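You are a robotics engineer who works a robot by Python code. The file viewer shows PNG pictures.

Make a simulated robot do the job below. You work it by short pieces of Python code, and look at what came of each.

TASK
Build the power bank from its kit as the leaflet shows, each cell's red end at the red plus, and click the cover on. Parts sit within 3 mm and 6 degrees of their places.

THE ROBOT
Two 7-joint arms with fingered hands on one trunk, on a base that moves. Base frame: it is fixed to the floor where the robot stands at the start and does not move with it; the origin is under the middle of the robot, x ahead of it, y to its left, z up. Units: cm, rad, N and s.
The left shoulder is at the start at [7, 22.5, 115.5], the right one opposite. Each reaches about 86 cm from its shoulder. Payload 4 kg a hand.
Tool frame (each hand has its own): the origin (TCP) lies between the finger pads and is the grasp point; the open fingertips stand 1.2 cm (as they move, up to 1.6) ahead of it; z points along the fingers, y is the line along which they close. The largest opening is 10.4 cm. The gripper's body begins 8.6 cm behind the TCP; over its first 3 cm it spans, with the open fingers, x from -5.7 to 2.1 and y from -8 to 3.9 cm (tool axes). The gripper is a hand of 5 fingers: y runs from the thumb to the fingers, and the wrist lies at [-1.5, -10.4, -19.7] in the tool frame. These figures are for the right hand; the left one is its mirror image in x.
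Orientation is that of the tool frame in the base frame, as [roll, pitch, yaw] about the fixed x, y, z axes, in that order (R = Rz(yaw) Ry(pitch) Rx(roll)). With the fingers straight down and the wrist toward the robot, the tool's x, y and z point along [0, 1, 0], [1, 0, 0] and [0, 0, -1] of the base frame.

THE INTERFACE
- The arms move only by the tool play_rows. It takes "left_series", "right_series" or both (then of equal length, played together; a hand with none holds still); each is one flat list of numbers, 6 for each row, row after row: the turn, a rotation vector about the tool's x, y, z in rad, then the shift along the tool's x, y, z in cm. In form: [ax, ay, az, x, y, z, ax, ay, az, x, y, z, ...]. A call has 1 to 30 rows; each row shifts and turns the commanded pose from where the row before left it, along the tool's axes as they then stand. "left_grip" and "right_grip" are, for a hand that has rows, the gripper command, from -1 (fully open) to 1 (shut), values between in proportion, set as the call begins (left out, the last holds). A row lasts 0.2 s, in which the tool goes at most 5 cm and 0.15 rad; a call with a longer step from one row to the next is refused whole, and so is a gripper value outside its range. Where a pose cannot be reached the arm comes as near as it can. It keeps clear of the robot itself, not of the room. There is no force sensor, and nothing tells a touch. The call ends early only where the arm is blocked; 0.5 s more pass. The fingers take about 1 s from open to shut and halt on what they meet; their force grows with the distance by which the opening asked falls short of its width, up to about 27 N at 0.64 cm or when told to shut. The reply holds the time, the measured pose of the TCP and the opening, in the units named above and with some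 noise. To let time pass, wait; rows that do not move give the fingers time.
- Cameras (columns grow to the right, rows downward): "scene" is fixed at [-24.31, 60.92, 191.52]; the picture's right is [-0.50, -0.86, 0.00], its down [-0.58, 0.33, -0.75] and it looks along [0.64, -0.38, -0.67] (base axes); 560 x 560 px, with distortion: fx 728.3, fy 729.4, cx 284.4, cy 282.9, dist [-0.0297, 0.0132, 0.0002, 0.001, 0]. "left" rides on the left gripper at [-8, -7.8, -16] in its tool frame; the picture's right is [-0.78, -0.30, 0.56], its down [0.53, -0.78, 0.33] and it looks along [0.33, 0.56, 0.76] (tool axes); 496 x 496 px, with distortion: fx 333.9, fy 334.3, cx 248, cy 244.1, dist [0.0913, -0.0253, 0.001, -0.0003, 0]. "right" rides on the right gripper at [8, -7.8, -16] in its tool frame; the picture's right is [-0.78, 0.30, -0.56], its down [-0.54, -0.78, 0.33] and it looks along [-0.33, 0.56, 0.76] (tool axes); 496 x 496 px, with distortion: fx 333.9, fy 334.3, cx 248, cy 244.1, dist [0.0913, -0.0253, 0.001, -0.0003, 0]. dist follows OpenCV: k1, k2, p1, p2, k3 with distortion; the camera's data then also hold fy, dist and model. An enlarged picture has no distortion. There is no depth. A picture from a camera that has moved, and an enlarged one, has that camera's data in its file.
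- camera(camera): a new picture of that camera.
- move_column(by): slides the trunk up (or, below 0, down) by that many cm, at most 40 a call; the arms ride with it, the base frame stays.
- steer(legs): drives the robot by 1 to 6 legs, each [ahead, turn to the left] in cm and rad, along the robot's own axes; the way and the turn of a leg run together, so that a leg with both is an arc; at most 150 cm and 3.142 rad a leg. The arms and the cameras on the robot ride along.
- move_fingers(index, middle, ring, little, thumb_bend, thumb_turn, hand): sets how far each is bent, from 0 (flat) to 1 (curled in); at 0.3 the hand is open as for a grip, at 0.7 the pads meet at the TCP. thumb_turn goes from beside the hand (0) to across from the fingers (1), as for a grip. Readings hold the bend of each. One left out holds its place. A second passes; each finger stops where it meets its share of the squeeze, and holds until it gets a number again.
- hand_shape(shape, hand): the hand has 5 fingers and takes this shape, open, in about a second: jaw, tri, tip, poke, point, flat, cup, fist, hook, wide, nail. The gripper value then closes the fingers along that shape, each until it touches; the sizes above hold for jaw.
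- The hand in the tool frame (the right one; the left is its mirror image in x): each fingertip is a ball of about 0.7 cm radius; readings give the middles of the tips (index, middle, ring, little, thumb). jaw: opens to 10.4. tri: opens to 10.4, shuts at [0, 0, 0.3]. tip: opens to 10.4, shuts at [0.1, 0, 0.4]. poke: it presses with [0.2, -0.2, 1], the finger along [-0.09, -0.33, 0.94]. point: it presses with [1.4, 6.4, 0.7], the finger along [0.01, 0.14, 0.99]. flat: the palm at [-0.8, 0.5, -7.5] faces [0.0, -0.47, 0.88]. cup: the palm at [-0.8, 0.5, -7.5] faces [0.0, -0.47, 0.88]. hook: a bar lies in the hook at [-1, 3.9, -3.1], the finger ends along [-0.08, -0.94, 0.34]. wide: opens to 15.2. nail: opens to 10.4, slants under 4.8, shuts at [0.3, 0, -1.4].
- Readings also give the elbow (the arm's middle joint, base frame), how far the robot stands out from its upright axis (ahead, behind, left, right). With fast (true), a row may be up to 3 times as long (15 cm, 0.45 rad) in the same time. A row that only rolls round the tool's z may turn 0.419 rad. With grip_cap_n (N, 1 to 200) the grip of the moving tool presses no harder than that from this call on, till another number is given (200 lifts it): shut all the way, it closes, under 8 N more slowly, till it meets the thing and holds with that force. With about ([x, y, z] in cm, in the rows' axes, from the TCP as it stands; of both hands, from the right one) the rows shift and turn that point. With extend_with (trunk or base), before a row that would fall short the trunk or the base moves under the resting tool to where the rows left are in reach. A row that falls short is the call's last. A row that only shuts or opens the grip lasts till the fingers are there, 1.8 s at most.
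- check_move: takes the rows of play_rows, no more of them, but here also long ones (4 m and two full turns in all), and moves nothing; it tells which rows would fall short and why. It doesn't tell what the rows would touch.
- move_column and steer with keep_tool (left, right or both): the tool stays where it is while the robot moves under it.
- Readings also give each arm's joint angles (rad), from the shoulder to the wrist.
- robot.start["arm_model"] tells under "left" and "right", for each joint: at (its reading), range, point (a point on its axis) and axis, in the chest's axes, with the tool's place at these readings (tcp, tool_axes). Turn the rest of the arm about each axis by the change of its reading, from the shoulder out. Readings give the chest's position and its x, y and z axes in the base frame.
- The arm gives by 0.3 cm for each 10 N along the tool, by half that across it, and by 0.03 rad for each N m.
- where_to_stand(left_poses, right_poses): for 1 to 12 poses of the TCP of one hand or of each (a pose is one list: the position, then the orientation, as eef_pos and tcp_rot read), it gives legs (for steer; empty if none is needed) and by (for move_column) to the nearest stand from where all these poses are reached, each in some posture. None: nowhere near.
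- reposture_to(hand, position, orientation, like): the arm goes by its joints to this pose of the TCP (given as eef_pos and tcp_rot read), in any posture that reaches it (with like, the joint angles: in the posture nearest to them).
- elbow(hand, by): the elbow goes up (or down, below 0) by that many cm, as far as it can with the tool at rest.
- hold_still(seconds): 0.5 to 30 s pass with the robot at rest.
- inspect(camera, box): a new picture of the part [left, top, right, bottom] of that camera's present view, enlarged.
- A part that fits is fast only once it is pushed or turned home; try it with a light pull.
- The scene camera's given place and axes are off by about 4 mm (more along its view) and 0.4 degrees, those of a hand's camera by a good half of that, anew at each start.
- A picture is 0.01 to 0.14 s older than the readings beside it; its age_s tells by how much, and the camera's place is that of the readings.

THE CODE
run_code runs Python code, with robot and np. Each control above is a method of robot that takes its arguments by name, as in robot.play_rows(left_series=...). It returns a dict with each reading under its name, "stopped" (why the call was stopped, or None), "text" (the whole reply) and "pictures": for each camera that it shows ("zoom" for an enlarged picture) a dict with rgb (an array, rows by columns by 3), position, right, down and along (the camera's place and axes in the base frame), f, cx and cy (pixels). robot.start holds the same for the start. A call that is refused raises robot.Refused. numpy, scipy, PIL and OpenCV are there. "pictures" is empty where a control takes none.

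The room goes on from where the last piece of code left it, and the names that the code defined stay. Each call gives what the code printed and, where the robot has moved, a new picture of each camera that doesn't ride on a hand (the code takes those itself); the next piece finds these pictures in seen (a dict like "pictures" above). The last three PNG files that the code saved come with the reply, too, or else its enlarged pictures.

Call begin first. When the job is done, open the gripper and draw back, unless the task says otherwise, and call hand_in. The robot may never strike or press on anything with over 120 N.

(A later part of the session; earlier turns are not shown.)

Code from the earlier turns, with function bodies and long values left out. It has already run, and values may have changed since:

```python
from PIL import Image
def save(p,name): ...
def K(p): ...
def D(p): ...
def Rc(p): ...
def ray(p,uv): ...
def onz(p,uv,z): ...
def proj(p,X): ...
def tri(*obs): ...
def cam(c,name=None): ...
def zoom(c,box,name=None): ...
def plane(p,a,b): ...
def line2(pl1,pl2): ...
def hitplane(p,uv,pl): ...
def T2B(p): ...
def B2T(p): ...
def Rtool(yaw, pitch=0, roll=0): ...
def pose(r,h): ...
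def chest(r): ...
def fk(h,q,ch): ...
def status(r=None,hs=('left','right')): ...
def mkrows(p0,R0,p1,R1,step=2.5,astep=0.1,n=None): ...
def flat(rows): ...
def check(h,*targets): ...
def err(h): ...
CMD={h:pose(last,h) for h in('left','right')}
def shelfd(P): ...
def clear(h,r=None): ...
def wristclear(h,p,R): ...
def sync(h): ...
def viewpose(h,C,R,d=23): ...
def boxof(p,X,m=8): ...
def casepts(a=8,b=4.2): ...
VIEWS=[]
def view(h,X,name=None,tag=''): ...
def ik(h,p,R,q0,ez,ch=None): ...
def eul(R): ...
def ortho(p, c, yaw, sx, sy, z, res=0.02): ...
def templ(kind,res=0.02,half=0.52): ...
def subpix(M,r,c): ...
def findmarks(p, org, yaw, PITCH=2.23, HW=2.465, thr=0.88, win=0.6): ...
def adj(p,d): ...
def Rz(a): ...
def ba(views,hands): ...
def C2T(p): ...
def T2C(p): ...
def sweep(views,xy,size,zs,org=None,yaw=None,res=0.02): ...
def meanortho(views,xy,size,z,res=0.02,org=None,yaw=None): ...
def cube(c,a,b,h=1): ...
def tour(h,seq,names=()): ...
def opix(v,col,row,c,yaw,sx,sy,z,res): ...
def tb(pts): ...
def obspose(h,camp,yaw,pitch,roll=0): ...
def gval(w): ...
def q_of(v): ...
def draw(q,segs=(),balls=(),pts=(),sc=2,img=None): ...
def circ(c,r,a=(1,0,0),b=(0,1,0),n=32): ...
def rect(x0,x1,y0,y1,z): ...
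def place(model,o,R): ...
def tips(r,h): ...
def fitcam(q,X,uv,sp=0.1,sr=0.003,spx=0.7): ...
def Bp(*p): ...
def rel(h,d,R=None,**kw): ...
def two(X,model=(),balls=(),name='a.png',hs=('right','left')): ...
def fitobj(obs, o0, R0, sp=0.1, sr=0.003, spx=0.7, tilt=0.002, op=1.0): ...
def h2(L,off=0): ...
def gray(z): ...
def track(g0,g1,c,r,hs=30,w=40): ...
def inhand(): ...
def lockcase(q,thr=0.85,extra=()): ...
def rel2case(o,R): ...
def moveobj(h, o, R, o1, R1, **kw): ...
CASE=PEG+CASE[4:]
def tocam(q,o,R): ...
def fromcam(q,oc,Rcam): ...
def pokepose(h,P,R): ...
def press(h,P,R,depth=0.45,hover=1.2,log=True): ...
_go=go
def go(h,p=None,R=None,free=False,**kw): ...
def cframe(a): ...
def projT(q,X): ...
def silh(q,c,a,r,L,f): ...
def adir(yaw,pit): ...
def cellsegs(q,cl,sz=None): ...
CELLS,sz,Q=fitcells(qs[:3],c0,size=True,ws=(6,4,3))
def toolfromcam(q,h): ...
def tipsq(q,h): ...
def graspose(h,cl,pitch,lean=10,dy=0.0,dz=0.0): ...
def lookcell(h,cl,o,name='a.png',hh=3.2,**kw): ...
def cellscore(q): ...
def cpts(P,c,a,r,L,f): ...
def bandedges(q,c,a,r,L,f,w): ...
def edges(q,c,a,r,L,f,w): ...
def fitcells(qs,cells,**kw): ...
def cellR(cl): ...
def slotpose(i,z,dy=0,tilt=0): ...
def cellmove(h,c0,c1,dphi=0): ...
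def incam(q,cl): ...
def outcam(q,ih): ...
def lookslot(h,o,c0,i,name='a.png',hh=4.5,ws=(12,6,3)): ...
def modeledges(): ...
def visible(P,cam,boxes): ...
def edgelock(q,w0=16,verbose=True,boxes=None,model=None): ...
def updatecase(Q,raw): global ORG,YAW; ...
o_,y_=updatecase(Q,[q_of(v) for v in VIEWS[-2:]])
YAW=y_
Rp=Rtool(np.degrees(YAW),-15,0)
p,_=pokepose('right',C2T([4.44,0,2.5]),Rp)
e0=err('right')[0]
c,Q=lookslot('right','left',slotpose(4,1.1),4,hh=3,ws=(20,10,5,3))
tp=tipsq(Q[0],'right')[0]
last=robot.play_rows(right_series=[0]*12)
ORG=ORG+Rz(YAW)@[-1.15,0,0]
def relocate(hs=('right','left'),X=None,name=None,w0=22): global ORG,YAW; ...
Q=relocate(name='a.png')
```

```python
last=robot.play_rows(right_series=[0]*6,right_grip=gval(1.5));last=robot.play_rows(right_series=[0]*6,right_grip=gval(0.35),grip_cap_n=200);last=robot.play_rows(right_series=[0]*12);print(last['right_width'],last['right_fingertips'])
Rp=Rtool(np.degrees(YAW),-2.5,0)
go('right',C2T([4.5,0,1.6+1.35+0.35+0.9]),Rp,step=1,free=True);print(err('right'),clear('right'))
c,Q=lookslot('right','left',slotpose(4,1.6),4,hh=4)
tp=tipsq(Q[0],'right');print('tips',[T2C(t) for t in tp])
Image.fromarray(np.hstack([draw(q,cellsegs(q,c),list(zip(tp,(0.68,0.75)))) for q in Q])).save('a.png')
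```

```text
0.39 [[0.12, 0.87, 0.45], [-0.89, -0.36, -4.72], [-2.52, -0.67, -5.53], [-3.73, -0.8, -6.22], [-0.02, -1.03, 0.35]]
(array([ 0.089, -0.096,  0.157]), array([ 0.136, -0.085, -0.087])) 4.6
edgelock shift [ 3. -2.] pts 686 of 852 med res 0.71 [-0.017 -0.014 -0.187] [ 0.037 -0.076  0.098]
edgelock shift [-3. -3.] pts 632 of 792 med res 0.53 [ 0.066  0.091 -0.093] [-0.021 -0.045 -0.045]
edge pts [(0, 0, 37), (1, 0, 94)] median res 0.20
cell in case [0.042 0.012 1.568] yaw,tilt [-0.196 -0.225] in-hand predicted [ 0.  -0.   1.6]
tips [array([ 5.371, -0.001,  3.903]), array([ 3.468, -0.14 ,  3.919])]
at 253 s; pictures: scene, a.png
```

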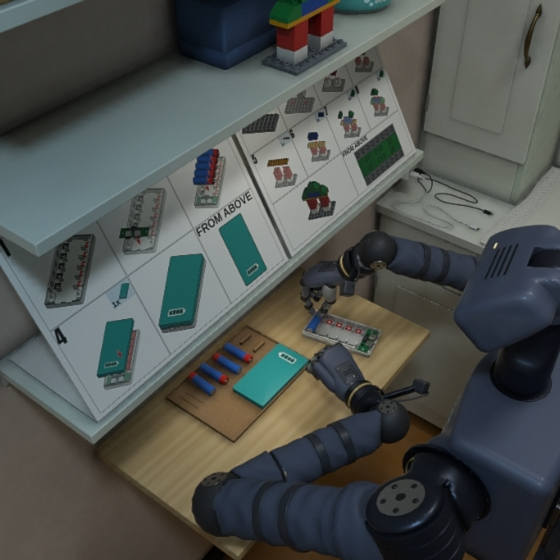

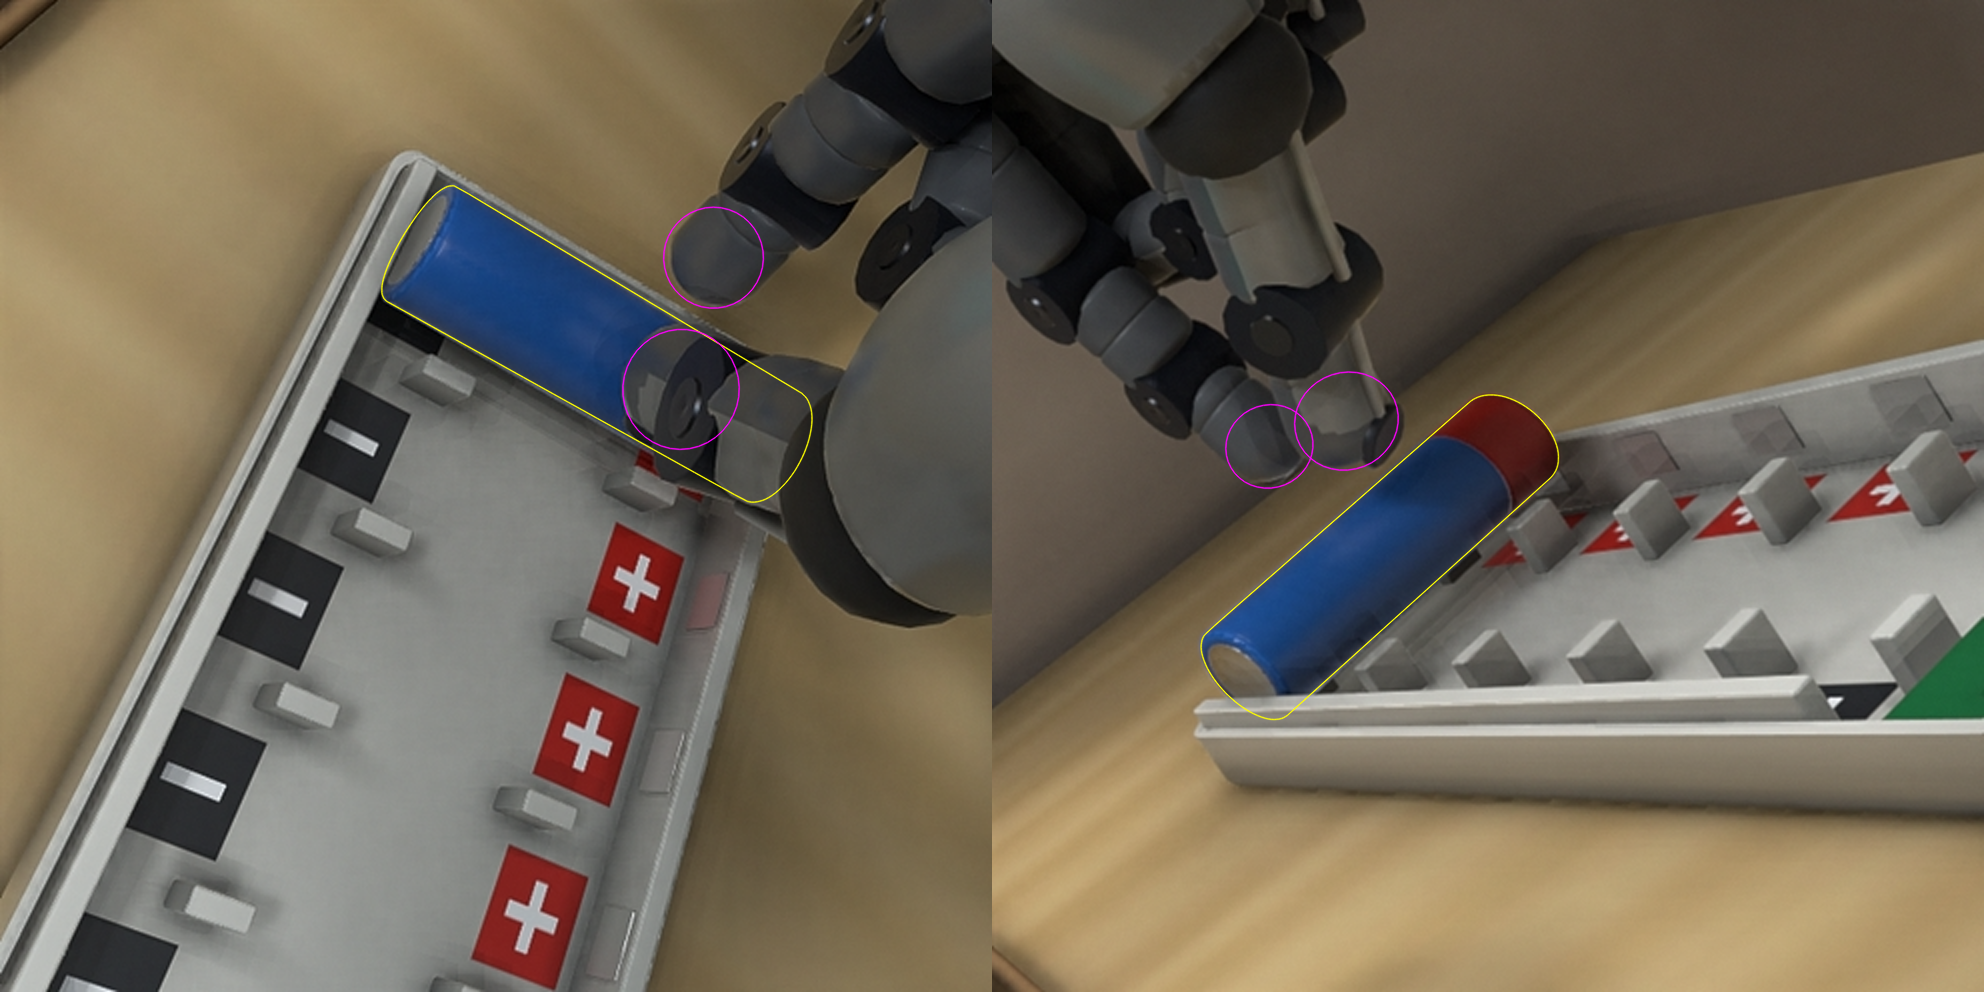

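```python
rel('right',Rz(YAW)@[0.07,0.07,-0.9],step=0.4);e0=err('right')[0];print(e0)
for k in range(4):
    rel('right',[0,0,-0.22],step=0.11);print(k,err('right')[0]-e0,last['right_width'])
c,Q=lookslot('right','left',slotpose(4,1.2),4,hh=3,ws=(20,10,5,3))
tp=tipsq(Q[0],'right');print('tips',[T2C(t) for t in tp])
```

```text
[ 0.186 -0.025 -0.053]
0 [-0.019 -0.046  0.17 ] 0.38
1 [-0.106 -0.097  0.35 ] 0.37
large error right [ 0.185 -0.133  0.397] [ 0.172 -0.253 -0.03 ]
2 [-0.002 -0.108  0.45 ] 0.37
large error right [ 0.095 -0.063  0.507] [ 0.122 -0.558  0.028]
3 [-0.092 -0.038  0.56 ] 0.37
edgelock shift [  4. -10.] pts 618 of 847 med res 0.73 [-0.023  0.118 -0.263] [-0.123 -0.063 -0.055]
edgelock shift [-9. -4.] pts 640 of 793 med res 0.54 [ 0.09   0.1   -0.272] [-0.051 -0.03   0.01 ]
edge pts [(0, 0, 38), (1, 0, 89)] median res 0.36
cell in case [ 0.089 -0.086  1.41 ] yaw,tilt [1.083 1.644] in-hand predicted [ 0.  -0.   1.2]
tips [array([5.261, 0.087, 2.41 ]), array([ 3.358, -0.053,  2.415])]
at 259 s; pictures: scene, a.png
```

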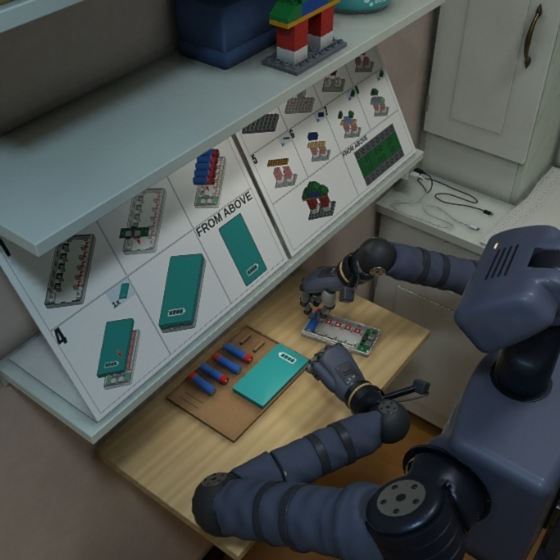

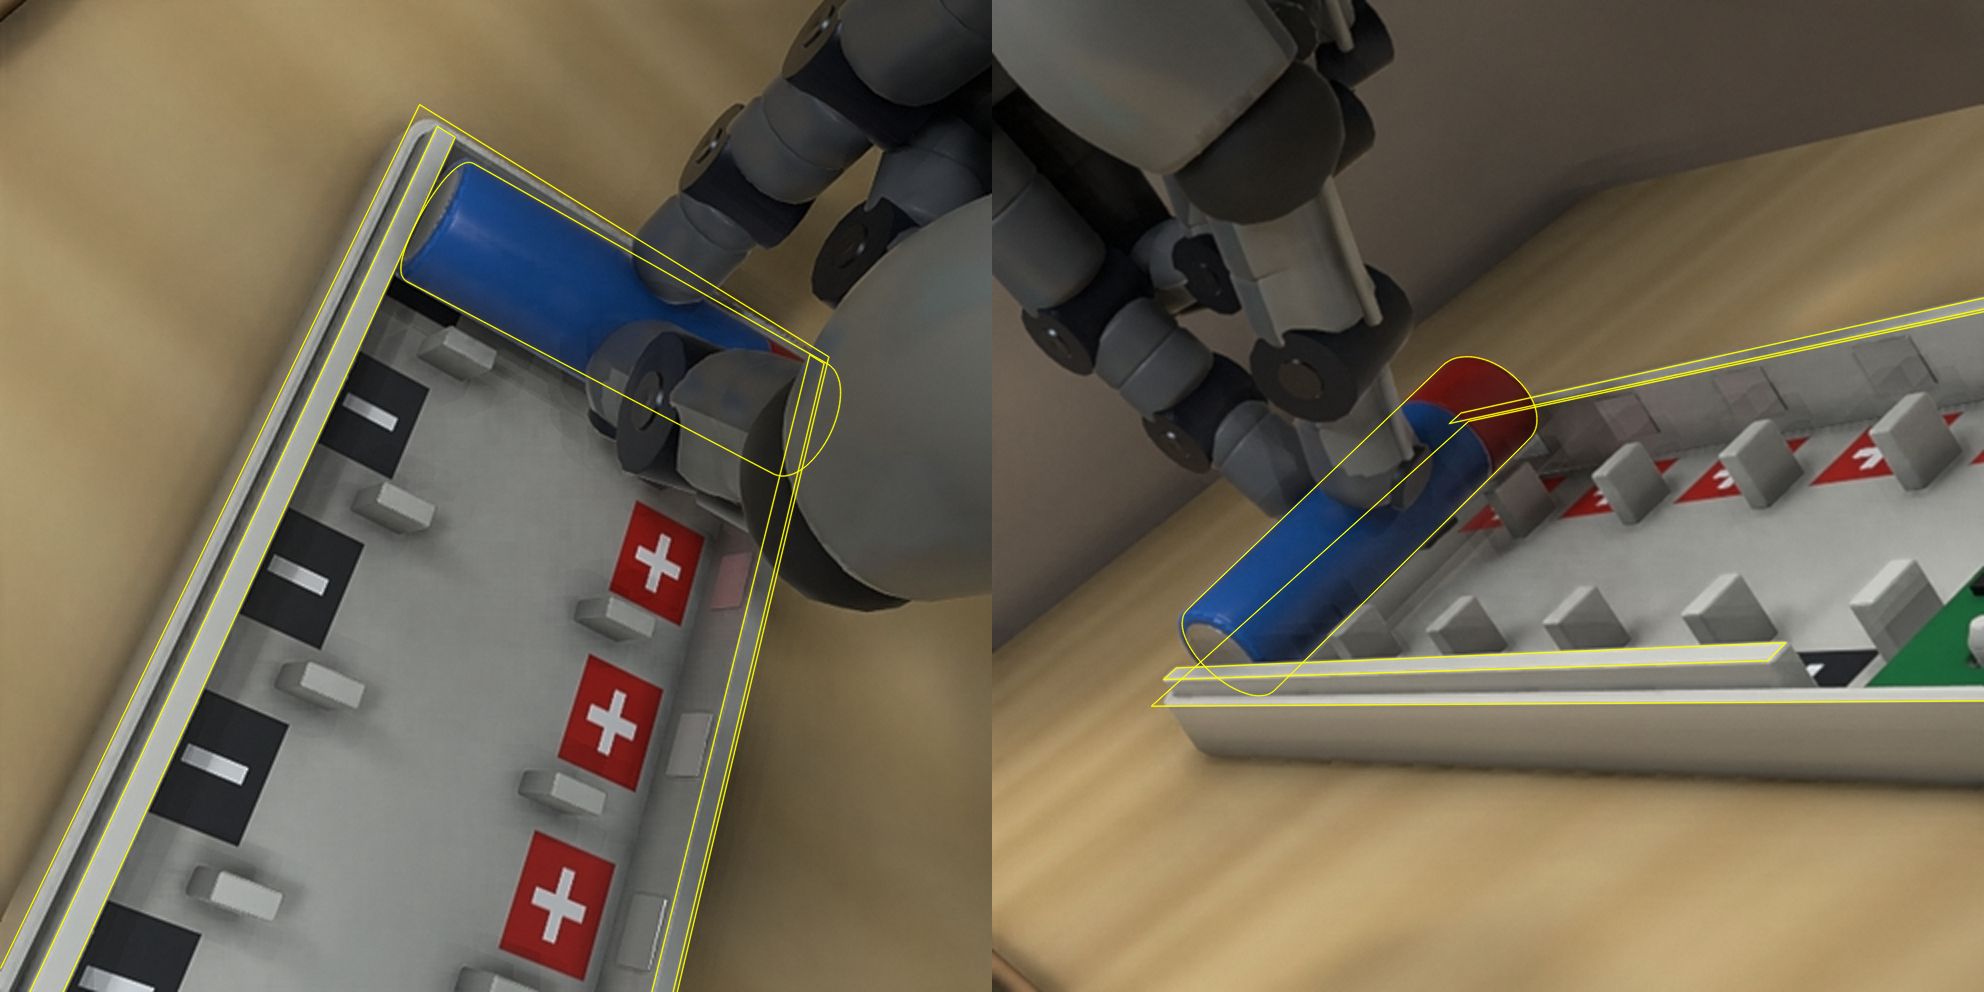

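```python
for k in range(5):
    _go('right',B2T(CMD['right'][0])+[0,0,-0.2],step=0.1);e=err('right')[0]-e0;print(k,e,last['right_width'],last['stopped'])
    if e[2]>1.0 or last['stopped']: break
c,Q=lookslot('right','left',slotpose(4,1.05),4,hh=3,ws=(20,10,5,3))
tp=tipsq(Q[0],'right');print('tips',[T2C(t) for t in tp])
```

```text
0 [ 0.014 -0.071  0.7  ] 0.44 None
1 [0.047 0.035 0.57 ] 0.65 None
2 [ 0.091 -0.092  0.6  ] 0.56 None
3 [ 0.009 -0.264  0.72 ] 0.56 None
4 [-0.02 -0.23  0.91] 0.57 None
edgelock shift [  8. -16.] pts 586 of 847 med res 0.71 [-0.178  0.264 -0.065] [-0.309 -0.091 -0.16 ]
edgelock shift [-8. -4.] pts 634 of 796 med res 0.57 [ 0.07   0.098 -0.31 ] [-0.055 -0.039  0.038]
edge pts [(0, 0, 30), (1, 0, 87)] median res 0.20
cell in case [ 0.042 -0.026  0.845] yaw,tilt [ 0.571 -0.439] in-hand predicted [ 0.   -0.    1.05]
tips [array([5.223, 0.056, 1.849]), array([ 3.488, -0.048,  1.693])]
at 264 s; pictures: scene, a.png
```

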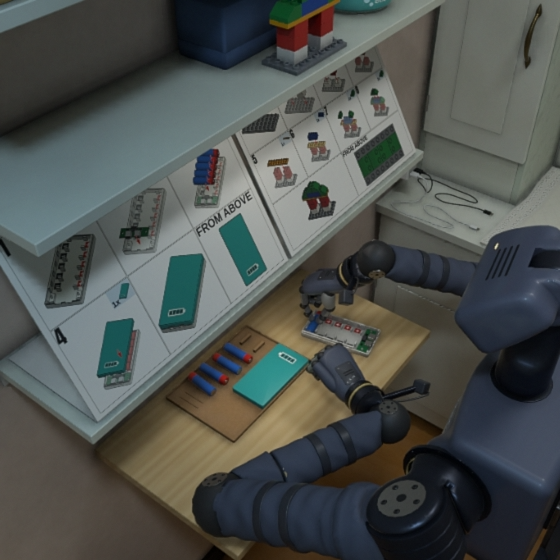

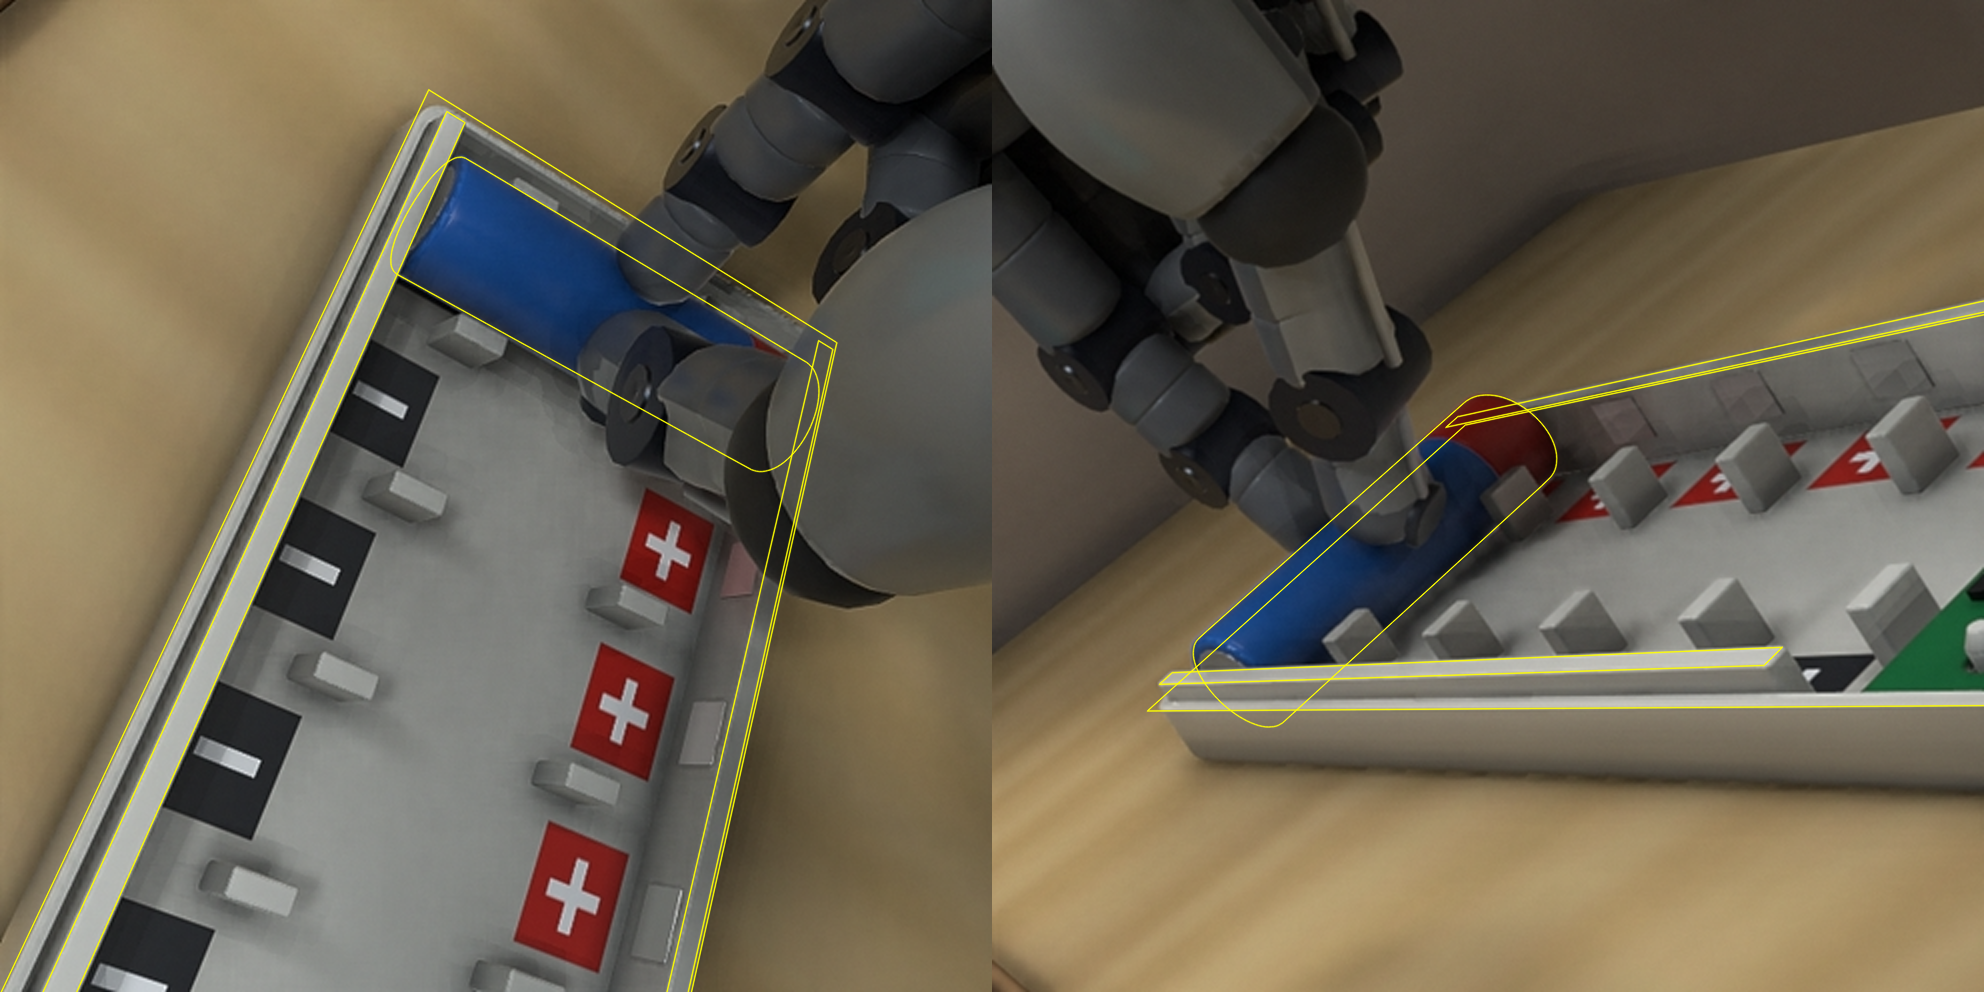

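```python
_go('right',B2T(CMD['right'][0])+[0,0,1.2],step=0.3);go('right',B2T(CMD['right'][0])+[0,0,2.5],step=0.8,free=True,grip=gval(2.1));print(err('right'))
FILLED={4}
c,Q=lookslot('right','left',slotpose(4,0.9),4,hh=2.2,name='b.png')
o_,y_=updatecase(Q,[q_of(v) for v in VIEWS[-2:]]);ORG[:2]=o_[:2];YAW=y_
tC=obspose('left',(42,5,92),-14,-45);print(tC[0],check('left',tC))
go('left',*tC,free=True);status(hs=['left'])
cl=CELLS[1].copy();G,RG=graspose('right',cl,8,lean=14,dy=0.2,dz=0.13)
go('right',[66,-12,85],Rtool(55,3,-10),free=True);status(hs=['right'])
go('right',G+[-1,-1,2.8],RG,free=True);go('right',G+[0,0,1.9],RG,free=True);status(hs=['right']);print(clear('right'),err('right'),last['right_fingertips'])
cl,tp,Q=lookcell('right',cl,'left',hh=2.8)
```

```text
(array([ 0.415, -0.023,  0.017]), array([ 0.148, -0.141, -0.087]))
edgelock shift [  8. -12.] pts 593 of 763 med res 0.65 [-0.111  0.145 -0.143] [-0.214 -0.093 -0.083]
edgelock shift [-11.  -4.] pts 600 of 636 med res 0.61 [ 0.119  0.102 -0.339] [-0.041 -0.036 -0.018]
edge pts [(0, 0, 37), (1, 0, 93)] median res 0.16
cell in case [0.023 0.021 0.862] yaw,tilt [-0.055 -0.203] in-hand predicted [ 0.  -0.   0.9]
case from views [[ 59.55  -28.01   80.315]
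 [ 59.583 -28.028  80.399]] [12.319 12.237]
[60.265  8.691 86.202] every row is in reach
left fingertips at the last pose, as now bent (base frame): [[48.0, 29.9, 90.3], [47.6, 31.4, 90.1], [46.9, 32.7, 90.2], [46.3, 34.0, 90.5], [52.5, 29.1, 89.1]]
left tcp [60.351  8.618 86.58 ] yaw -14.3 z [0.68, -0.176, -0.712] w 9.6 wrist [40.031 15.402 93.273] elbow [ 35.351  45.059 101.242] q [1.208, 1.004, -1.826, 2.382, -0.482, -1.199, 1.758]
base [11.09, -0.15, 0.392] chest [ 10.313  -4.162 108.58 ] stopped None t 269.1
right tcp [ 66.272 -12.08   85.08 ] yaw 55.2 z [0.12, -0.144, -0.982] w 2.17 wrist [ 59.121 -18.545 105.308] elbow [ 42.224 -41.297  92.597] q [0.958, 0.501, -0.855, 1.806, 0.93, -1.426, -0.059]
base [11.09, -0.15, 0.392] chest [ 10.318  -4.175 108.58 ] stopped None t 271.2
large error right [0.427 0.114 0.123] [-0.157 -0.051  0.208]
 -> [-0.159 -0.096  0.123] [-0.161 -0.108  0.208]
right tcp [71.416  0.347 83.79 ] yaw 84.0 z [0.226, -0.164, -0.96] w 2.17 wrist [ 67.348  -6.702 104.501] elbow [ 47.71  -29.227  96.032] q [1.147, 0.124, -0.993, 1.257, 1.075, -1.342, -0.648]
base [11.09, -0.15, 0.392] chest [ 10.306  -4.203 108.58 ] stopped None t 274.2
3.5 (array([-0.183, -0.214,  0.053]), array([-0.264,  0.014,  0.123])) [[0.03, 1.7, 0.39], [-0.79, -0.46, -4.67], [-2.47, -0.71, -5.58], [-3.56, -0.88, -6.18], [-0.02, -1.87, 0.34]]
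edge pts [(0, 0, 89), (1, 0, 84)] median res 0.39
cell [71.607  0.424 81.344] [-5.529 -0.324] tips (axial,side,up) [array([-0.022,  1.558,  1.731]), array([-0.026, -1.968,  2.294])]
at 274 s; pictures: scene, b.png, a.png
```

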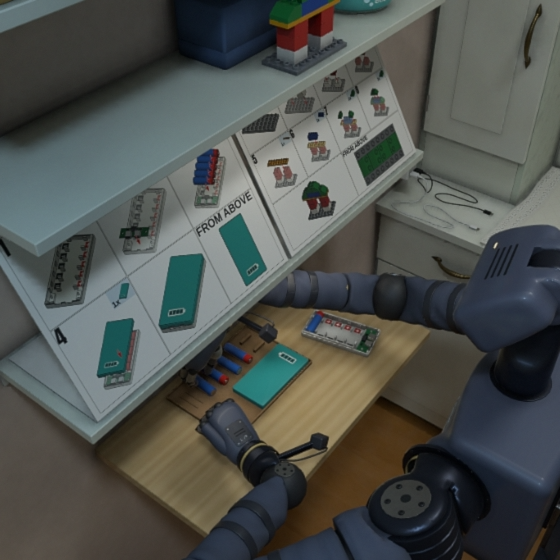

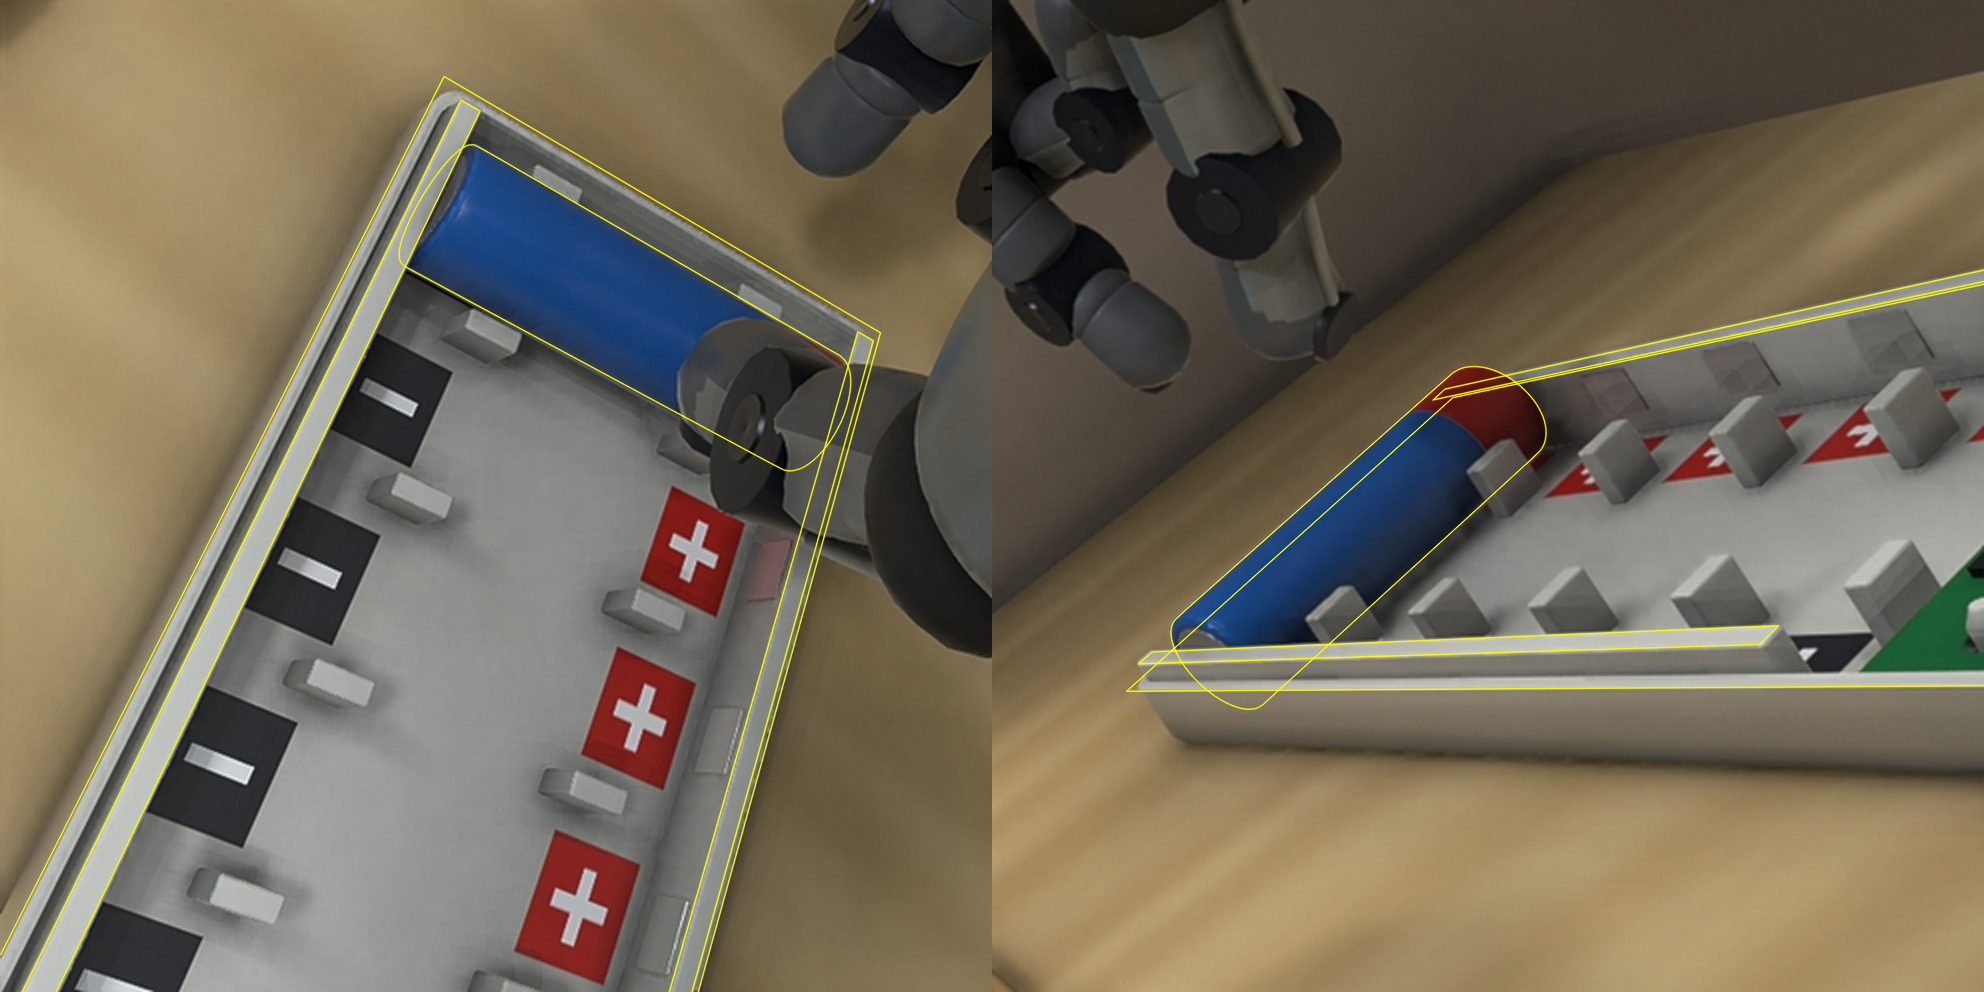

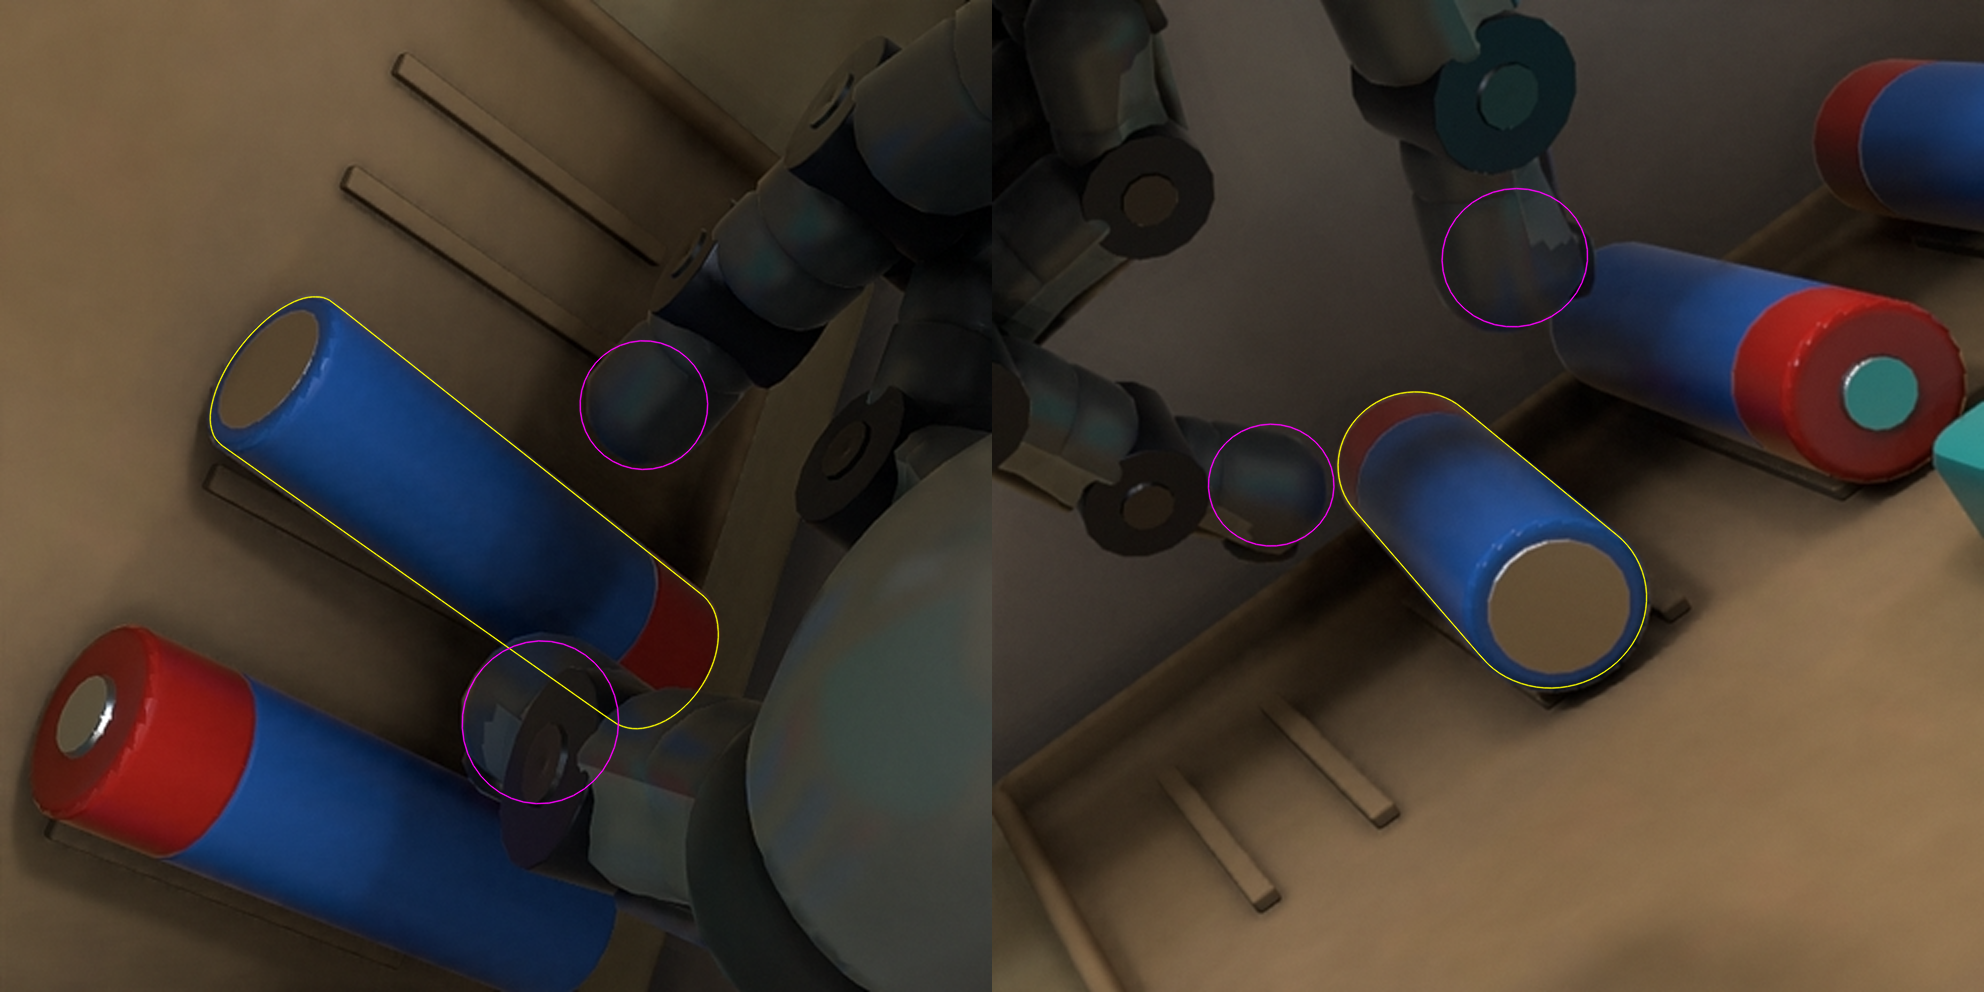

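```python
def side(cl): return cframe(adir(*cl[3:5]))[1]
rel('right',0.24*side(cl)+[0,0,-1.0],step=0.4);print(err('right'))
cl,tp,Q=lookcell('right',cl,'left',hh=2.0,name='b.png')
a,b,n=cframe(adir(*cl[3:]));ds=-1.72-b@(tp[1]-cl[:3]);dz=-0.13-n@(tp[0]-cl[:3]);print(ds,dz)
rel('right',np.clip(ds,-.2,.2)*b+[0,0,dz],step=0.2);print(err('right'))
cl,tp,Q=lookcell('right',cl,'left',hh=1.3)
```

```text
(array([-0.356, -0.032, -0.067]), array([-0.264,  0.014,  0.123]))
edge pts [(0, 0, 84), (1, 0, 76)] median res 0.43
cell [71.482  0.415 81.44 ] [-5.598 -0.47 ] tips (axial,side,up) [array([-0.196,  1.878,  0.684]), array([-0.196, -1.648,  1.248])]
-0.07181103994047477 -0.813841815299388
(array([-0.189, -0.071, -0.113]), array([-0.161, -0.108,  0.151]))
edge pts [(0, 0, 70), (1, 0, 75)] median res 0.41
cell [71.498  0.521 81.413] [-5.17  -0.606] tips (axial,side,up) [array([-0.049,  1.815, -0.136]), array([-0.083, -1.712,  0.419])]
at 276 s; pictures: scene, b.png, a.png
```

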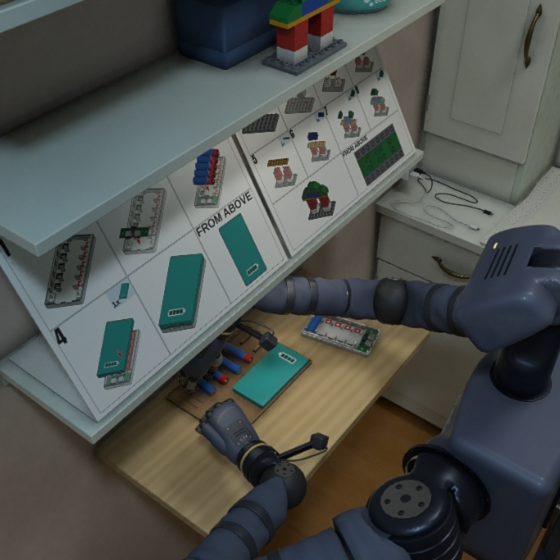

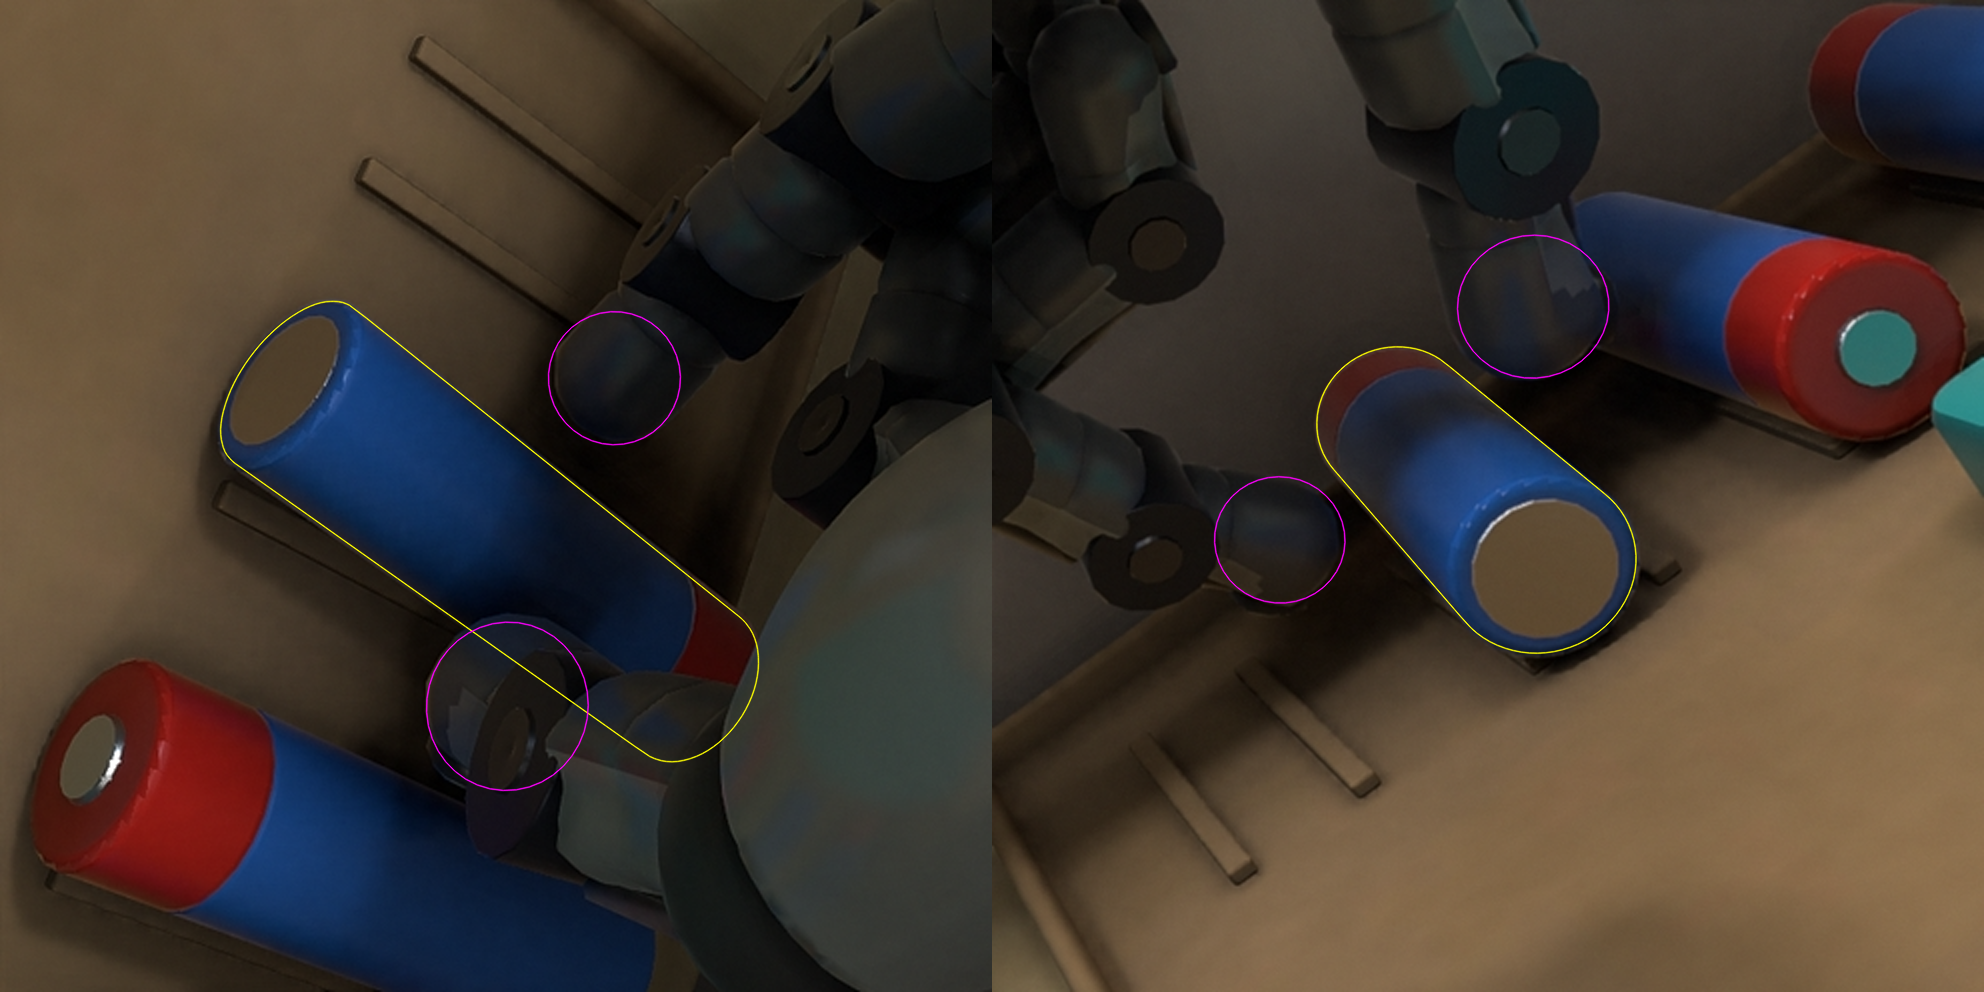

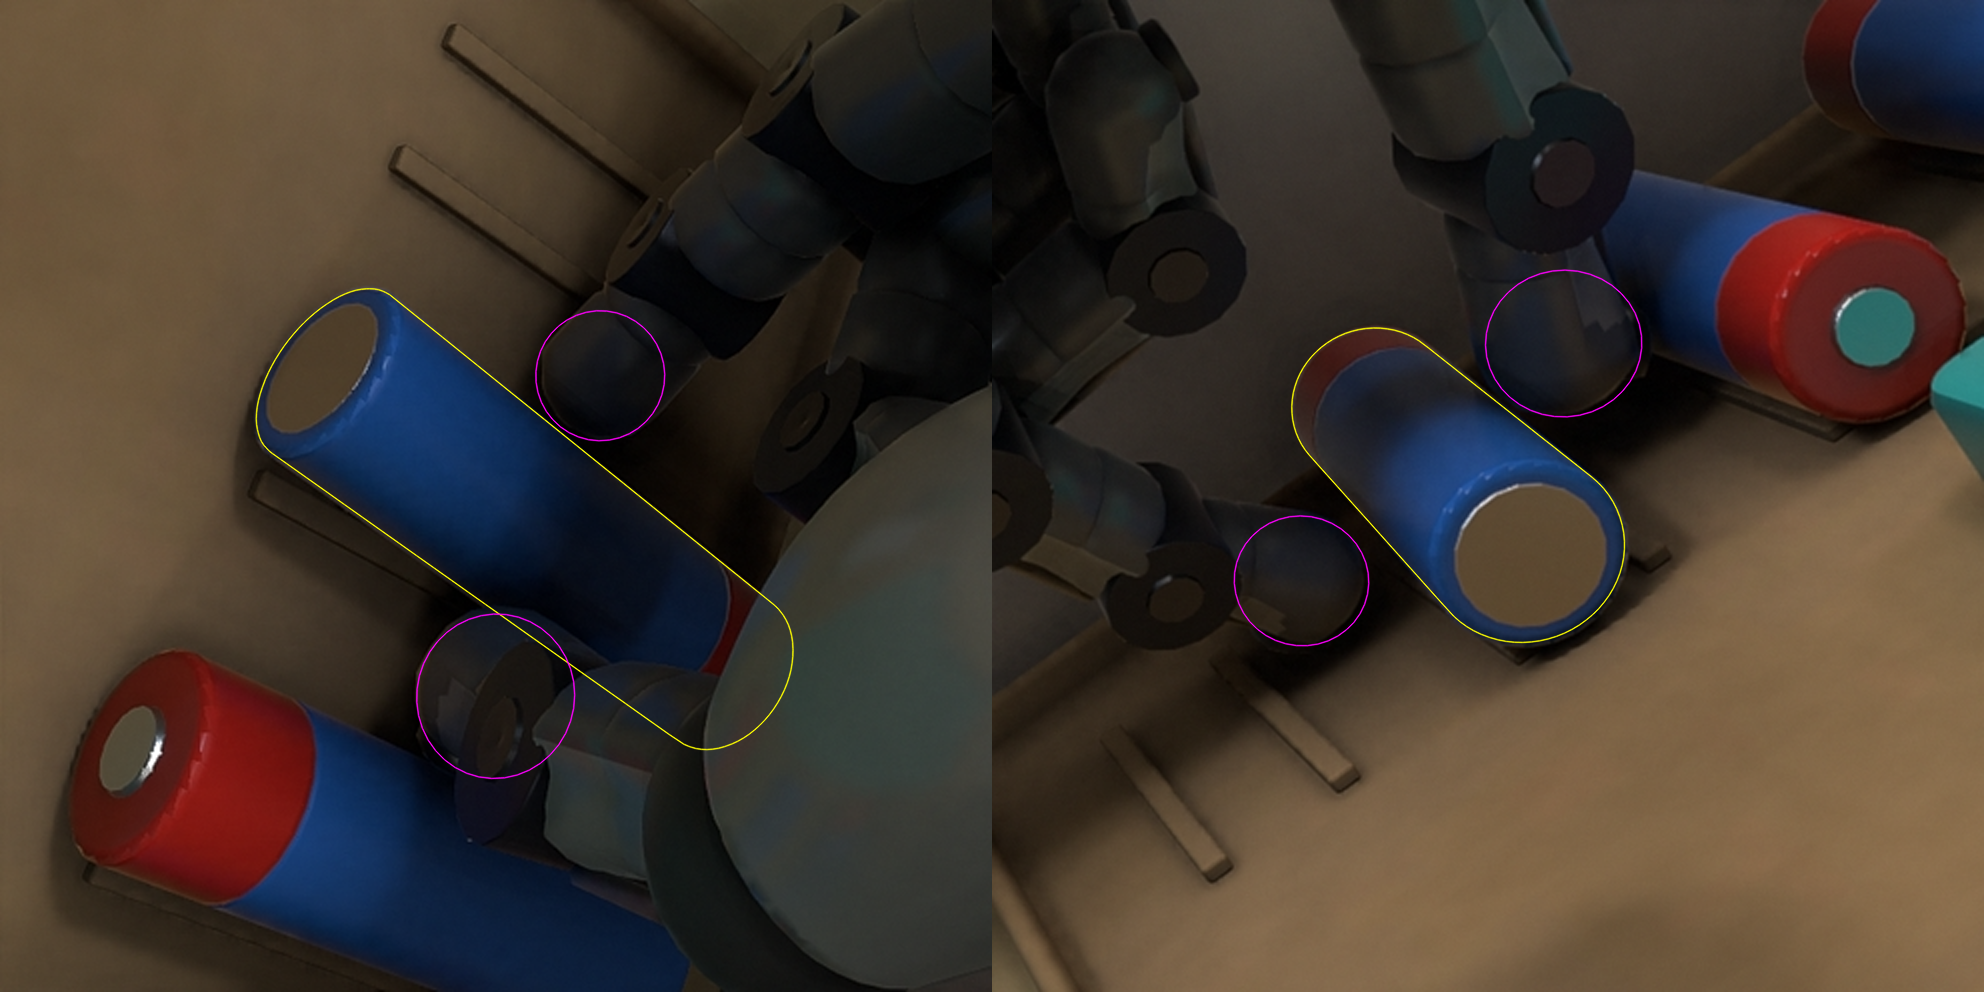

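```python
def pinchtest(h,o,cl,dn=0.12):
    rel(h,[0,0,-dn]);print(err(h))
    global last
    last=robot.play_rows(**{h+'_series':[0]*6,h+'_grip':1,'grip_cap_n':6})
    last=robot.play_rows(**{h+'_series':[0]*12});print(last[h+'_width'],last[h+'_fingertips'],err(h))
    rel(h,[0,0,0.7],step=0.3)
    c1,tp,Q=lookcell(h,cl+[0,0,0.55,0,0],o,hh=1.2,tiltsd=0.1);i1=incam(Q[0],c1)
    last=robot.hold_still(seconds=3)
    c1,tp,Q=lookcell(h,c1,o,hh=1.2,tiltsd=0.1);i2=incam(Q[0],c1);print('slip',i2[0]-i1[0],np.degrees(i2[1]-i1[1]))
    return c1,i2
cl1,IH=pinchtest('right','left',cl)
```

```text
(array([-0.235, -0.052, -0.013]), array([-0.05 , -0.116,  0.121]))
1.57 [[-0.01, 1.38, 0.42], [-0.8, -0.3, -5.66], [-2.44, -0.61, -6.43], [-3.58, -0.7, -6.95], [0.0, -1.5, 0.35]] (array([-0.295, -0.168,  0.117]), array([-0.05 , -0.116,  0.121]))
edge pts [(0, 0, 75), (1, 0, 67)] median res 0.42
cell [71.422  0.604 81.855] [-4.649 -1.19 ] tips (axial,side,up) [array([-0.009,  1.461, -0.106]), array([-0.286, -1.459,  0.333])]
edge pts [(0, 0, 76), (1, 0, 70)] median res 0.42
cell [71.476  0.594 81.873] [-2.333 -1.562] tips (axial,side,up) [array([ 0.011,  1.47 , -0.122]), array([-0.195, -1.525,  0.357])]
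slip [0.034 0.029 0.006] [ 0.586 -1.875  1.27 ]
at 283 s; pictures: scene, a.png
```

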